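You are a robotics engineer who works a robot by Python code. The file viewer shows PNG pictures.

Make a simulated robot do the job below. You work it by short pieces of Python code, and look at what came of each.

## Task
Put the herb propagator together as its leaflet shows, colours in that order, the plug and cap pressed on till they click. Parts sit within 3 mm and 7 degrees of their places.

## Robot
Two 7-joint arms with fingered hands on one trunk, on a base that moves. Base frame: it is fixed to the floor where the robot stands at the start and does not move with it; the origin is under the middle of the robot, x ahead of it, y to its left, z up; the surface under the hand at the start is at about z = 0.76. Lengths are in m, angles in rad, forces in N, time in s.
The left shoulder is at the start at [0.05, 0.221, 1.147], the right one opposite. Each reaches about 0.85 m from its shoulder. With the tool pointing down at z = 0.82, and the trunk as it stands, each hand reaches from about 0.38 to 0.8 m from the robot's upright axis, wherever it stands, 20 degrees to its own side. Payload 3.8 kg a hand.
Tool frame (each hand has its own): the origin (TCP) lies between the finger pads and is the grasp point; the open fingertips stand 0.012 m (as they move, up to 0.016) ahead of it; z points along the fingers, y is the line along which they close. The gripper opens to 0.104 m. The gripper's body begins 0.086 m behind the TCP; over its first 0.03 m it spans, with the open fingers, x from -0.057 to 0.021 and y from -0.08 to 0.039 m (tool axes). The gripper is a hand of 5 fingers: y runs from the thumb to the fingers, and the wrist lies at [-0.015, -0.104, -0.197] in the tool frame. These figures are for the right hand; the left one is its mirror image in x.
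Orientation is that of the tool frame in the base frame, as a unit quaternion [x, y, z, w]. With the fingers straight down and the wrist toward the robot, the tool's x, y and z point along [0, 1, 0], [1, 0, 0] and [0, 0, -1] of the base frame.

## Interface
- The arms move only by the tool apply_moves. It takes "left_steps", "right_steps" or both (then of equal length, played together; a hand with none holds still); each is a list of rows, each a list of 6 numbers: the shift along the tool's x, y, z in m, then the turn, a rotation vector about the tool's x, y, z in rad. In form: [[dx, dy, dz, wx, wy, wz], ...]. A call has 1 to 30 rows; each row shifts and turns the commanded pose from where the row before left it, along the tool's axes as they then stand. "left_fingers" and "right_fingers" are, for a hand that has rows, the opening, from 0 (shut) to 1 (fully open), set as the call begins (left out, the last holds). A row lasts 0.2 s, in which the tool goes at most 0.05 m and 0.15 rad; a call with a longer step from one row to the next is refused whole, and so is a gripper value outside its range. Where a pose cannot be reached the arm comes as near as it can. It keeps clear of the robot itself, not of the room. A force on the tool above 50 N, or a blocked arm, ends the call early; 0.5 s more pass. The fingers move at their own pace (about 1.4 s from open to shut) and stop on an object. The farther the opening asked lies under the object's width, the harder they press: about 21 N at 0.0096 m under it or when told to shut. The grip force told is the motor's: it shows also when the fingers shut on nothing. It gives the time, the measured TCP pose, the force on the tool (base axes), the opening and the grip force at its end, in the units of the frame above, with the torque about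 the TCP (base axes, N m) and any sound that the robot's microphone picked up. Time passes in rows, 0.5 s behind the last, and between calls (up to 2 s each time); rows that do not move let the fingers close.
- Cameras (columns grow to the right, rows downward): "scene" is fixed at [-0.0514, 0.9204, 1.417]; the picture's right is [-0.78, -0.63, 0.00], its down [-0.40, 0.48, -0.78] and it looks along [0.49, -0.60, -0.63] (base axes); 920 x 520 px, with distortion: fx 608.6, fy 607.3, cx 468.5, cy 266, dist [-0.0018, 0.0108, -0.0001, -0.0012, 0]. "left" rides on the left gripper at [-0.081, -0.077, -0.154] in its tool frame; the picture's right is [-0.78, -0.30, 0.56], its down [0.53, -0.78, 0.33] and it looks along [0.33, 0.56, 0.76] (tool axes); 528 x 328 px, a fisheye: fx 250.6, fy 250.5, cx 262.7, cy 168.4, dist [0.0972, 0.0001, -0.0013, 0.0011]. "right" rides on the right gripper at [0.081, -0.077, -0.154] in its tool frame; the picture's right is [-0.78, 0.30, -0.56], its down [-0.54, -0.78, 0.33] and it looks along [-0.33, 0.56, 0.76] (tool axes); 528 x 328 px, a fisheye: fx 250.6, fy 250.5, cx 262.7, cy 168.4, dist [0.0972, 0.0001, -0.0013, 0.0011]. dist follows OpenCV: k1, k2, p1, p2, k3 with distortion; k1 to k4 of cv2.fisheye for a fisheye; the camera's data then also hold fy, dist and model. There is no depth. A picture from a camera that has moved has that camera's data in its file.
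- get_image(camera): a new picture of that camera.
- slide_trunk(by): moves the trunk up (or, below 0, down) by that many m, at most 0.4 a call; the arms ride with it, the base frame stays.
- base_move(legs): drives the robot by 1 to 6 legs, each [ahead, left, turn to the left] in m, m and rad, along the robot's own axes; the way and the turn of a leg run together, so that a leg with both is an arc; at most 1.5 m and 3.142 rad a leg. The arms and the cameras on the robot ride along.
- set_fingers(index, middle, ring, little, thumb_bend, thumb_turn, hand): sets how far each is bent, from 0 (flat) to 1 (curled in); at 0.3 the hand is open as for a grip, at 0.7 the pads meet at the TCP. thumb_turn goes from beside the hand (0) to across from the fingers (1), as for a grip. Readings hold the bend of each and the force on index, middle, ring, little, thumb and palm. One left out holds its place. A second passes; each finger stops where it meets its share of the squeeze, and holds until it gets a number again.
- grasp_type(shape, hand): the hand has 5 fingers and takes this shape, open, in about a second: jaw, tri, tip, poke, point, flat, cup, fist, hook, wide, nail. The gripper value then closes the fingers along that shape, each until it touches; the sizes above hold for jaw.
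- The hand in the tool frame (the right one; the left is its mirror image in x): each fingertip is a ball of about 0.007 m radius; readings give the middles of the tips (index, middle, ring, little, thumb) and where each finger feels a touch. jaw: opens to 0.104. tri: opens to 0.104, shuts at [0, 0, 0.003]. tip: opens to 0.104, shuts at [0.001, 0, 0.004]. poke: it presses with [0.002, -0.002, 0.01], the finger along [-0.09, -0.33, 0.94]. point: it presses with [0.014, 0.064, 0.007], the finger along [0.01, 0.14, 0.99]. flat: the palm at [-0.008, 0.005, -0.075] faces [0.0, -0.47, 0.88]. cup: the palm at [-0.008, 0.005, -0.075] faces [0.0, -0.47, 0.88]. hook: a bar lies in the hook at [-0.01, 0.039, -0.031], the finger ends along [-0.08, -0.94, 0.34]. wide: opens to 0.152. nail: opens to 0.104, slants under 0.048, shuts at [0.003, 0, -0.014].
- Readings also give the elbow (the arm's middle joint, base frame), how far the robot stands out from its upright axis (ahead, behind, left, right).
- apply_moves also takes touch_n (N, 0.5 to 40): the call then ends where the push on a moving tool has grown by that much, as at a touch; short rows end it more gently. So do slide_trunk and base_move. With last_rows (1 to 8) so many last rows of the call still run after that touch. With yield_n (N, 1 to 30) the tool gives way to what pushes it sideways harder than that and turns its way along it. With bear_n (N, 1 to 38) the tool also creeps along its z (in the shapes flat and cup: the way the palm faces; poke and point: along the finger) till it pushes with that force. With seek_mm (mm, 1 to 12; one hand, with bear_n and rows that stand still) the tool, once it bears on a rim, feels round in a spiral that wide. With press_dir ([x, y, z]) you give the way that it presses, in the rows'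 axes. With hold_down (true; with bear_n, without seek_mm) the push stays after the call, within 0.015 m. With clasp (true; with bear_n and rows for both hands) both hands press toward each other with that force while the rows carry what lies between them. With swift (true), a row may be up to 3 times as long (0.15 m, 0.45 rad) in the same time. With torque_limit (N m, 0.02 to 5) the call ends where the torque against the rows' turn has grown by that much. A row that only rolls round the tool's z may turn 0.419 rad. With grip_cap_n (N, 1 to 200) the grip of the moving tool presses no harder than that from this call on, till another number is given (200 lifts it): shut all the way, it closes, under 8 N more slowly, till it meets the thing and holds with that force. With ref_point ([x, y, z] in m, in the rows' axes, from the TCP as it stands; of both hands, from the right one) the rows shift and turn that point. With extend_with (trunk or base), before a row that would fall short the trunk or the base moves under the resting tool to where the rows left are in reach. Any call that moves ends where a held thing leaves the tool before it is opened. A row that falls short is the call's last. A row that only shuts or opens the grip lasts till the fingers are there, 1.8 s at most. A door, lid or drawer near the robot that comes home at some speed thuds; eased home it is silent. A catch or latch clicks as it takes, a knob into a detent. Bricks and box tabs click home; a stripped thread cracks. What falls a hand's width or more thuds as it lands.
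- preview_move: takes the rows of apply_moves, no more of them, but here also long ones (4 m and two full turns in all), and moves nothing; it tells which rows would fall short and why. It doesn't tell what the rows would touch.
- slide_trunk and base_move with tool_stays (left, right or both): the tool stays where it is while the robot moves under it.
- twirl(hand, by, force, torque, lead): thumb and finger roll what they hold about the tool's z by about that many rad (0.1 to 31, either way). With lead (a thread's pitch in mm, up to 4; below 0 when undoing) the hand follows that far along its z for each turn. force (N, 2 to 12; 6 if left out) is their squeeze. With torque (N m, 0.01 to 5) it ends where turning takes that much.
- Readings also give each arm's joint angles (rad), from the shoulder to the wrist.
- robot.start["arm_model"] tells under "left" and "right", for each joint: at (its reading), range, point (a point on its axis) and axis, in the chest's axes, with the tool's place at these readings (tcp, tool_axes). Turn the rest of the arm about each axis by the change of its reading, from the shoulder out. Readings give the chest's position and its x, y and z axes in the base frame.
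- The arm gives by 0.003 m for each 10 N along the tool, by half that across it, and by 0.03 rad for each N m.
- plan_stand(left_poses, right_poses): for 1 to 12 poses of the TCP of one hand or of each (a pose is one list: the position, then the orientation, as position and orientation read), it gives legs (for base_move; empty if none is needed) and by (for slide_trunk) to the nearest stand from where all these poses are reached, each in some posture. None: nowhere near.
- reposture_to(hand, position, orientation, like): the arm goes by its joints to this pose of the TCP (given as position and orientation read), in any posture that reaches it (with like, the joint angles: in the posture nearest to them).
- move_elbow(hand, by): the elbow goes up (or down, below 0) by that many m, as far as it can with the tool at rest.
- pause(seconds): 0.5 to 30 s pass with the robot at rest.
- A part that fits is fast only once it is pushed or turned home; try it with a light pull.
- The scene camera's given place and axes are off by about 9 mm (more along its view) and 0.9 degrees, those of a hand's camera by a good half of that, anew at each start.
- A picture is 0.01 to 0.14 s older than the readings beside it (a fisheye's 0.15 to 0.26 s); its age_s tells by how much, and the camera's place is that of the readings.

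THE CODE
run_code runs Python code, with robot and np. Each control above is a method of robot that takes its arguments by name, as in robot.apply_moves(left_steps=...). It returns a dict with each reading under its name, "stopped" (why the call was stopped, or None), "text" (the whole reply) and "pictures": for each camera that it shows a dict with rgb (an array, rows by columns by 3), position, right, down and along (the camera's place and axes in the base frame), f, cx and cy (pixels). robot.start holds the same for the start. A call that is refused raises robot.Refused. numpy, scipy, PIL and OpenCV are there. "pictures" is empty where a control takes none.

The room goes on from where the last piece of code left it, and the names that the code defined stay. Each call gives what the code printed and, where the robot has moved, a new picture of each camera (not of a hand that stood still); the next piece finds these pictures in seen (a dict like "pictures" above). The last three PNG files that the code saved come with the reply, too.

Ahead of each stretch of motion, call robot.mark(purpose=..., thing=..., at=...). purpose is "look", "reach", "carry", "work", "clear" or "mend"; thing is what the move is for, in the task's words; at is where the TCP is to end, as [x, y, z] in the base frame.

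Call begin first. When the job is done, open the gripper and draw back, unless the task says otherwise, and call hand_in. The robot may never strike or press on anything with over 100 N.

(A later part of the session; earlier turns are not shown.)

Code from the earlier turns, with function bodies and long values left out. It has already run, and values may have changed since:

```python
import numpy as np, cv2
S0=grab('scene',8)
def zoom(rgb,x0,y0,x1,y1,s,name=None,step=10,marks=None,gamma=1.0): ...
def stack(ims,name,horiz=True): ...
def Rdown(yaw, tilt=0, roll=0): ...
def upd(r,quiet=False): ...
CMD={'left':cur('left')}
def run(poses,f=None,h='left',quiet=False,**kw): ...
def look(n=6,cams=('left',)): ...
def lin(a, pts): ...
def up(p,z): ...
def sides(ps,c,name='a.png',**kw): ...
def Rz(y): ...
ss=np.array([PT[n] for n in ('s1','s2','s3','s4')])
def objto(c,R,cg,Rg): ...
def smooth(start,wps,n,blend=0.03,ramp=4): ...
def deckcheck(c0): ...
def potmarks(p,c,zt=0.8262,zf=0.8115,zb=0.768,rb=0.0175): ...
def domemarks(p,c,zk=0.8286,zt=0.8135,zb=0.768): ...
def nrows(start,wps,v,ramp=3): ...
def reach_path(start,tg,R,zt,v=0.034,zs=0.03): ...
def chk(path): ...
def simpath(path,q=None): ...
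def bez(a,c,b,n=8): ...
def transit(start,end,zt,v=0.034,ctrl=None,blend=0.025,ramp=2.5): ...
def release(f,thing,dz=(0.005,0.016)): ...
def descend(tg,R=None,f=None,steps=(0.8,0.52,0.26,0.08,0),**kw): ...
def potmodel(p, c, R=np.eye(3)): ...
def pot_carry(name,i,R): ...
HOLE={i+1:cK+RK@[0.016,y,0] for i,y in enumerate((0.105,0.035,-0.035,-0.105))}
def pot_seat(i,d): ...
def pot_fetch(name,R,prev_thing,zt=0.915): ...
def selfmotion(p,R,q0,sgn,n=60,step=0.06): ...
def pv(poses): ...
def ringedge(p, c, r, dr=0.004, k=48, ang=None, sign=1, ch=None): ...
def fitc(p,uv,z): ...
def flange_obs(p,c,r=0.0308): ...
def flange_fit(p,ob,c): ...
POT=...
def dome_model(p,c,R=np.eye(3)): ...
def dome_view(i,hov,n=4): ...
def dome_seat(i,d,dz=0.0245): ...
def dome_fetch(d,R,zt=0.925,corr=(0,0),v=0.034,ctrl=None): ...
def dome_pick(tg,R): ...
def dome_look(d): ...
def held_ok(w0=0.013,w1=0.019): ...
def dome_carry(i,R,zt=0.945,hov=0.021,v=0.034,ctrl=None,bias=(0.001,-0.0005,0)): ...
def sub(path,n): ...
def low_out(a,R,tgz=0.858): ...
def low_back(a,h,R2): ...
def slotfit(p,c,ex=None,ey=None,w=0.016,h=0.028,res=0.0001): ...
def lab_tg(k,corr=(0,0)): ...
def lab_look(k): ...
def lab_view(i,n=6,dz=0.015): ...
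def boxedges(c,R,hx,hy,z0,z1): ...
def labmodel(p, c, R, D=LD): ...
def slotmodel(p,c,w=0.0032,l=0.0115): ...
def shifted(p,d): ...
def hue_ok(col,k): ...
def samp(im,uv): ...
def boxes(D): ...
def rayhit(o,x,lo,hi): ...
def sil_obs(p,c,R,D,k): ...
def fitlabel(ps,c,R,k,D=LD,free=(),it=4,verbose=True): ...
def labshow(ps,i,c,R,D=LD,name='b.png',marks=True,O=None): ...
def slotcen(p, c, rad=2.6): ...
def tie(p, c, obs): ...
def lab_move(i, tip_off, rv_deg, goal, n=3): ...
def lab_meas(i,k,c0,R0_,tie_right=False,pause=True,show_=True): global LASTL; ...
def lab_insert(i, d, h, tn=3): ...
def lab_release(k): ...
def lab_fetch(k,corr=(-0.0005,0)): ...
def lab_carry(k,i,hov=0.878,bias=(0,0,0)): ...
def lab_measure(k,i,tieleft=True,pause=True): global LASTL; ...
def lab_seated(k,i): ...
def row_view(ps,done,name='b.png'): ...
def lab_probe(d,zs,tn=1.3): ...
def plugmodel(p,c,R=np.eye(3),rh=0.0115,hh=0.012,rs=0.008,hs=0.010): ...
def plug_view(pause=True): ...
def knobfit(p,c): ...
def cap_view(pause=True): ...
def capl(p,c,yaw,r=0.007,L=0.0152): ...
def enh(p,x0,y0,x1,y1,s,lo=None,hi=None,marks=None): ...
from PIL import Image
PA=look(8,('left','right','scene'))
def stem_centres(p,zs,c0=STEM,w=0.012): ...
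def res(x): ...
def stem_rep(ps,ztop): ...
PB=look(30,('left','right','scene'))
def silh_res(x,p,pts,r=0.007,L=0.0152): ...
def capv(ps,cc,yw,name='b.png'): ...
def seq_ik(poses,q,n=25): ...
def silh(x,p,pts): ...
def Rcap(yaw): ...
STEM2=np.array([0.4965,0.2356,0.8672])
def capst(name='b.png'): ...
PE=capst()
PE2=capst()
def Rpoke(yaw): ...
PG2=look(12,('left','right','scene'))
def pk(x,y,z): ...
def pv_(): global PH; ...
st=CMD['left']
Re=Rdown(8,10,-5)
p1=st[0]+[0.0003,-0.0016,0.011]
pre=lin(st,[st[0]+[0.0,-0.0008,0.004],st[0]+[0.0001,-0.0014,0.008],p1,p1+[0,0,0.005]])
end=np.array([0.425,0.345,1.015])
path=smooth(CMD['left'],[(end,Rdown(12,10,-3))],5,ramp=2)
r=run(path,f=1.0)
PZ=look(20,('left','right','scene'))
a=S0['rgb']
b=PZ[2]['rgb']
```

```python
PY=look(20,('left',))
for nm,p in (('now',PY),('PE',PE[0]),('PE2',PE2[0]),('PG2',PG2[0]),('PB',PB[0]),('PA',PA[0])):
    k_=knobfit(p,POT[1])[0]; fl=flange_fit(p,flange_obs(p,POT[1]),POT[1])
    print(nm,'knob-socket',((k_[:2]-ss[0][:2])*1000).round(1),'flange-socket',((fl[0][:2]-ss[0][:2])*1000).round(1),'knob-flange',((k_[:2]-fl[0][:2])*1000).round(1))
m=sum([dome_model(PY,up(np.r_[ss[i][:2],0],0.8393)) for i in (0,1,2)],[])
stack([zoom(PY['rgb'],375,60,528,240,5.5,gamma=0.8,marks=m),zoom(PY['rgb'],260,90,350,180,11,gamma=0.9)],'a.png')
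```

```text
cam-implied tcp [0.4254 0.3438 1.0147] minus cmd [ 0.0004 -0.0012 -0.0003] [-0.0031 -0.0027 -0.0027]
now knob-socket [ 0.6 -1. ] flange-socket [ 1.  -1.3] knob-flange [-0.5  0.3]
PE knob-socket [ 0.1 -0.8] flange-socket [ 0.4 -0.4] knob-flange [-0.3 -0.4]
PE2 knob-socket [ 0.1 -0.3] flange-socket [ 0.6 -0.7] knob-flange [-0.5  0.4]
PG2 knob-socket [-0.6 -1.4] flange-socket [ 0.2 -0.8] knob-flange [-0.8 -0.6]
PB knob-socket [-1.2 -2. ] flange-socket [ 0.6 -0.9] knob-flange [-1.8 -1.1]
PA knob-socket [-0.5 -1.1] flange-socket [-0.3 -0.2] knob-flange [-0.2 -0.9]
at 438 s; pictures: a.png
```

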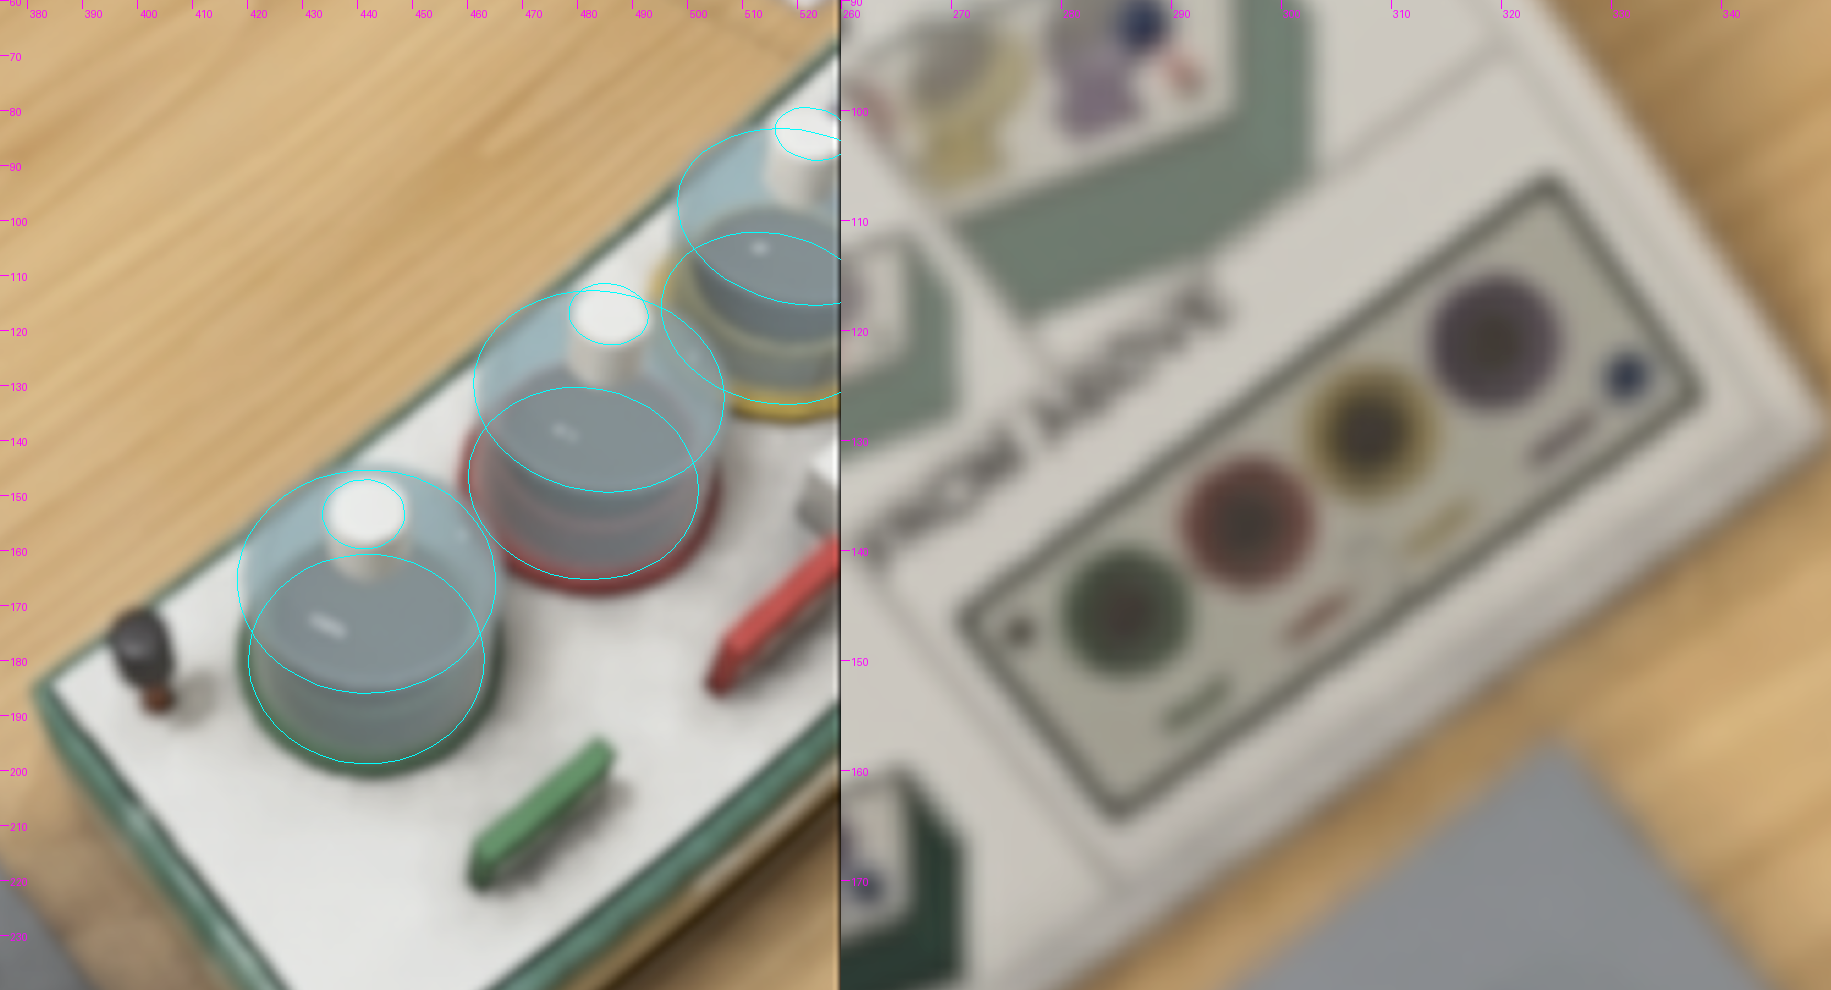

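Request:
hand_in()

```text
Handed in.
```

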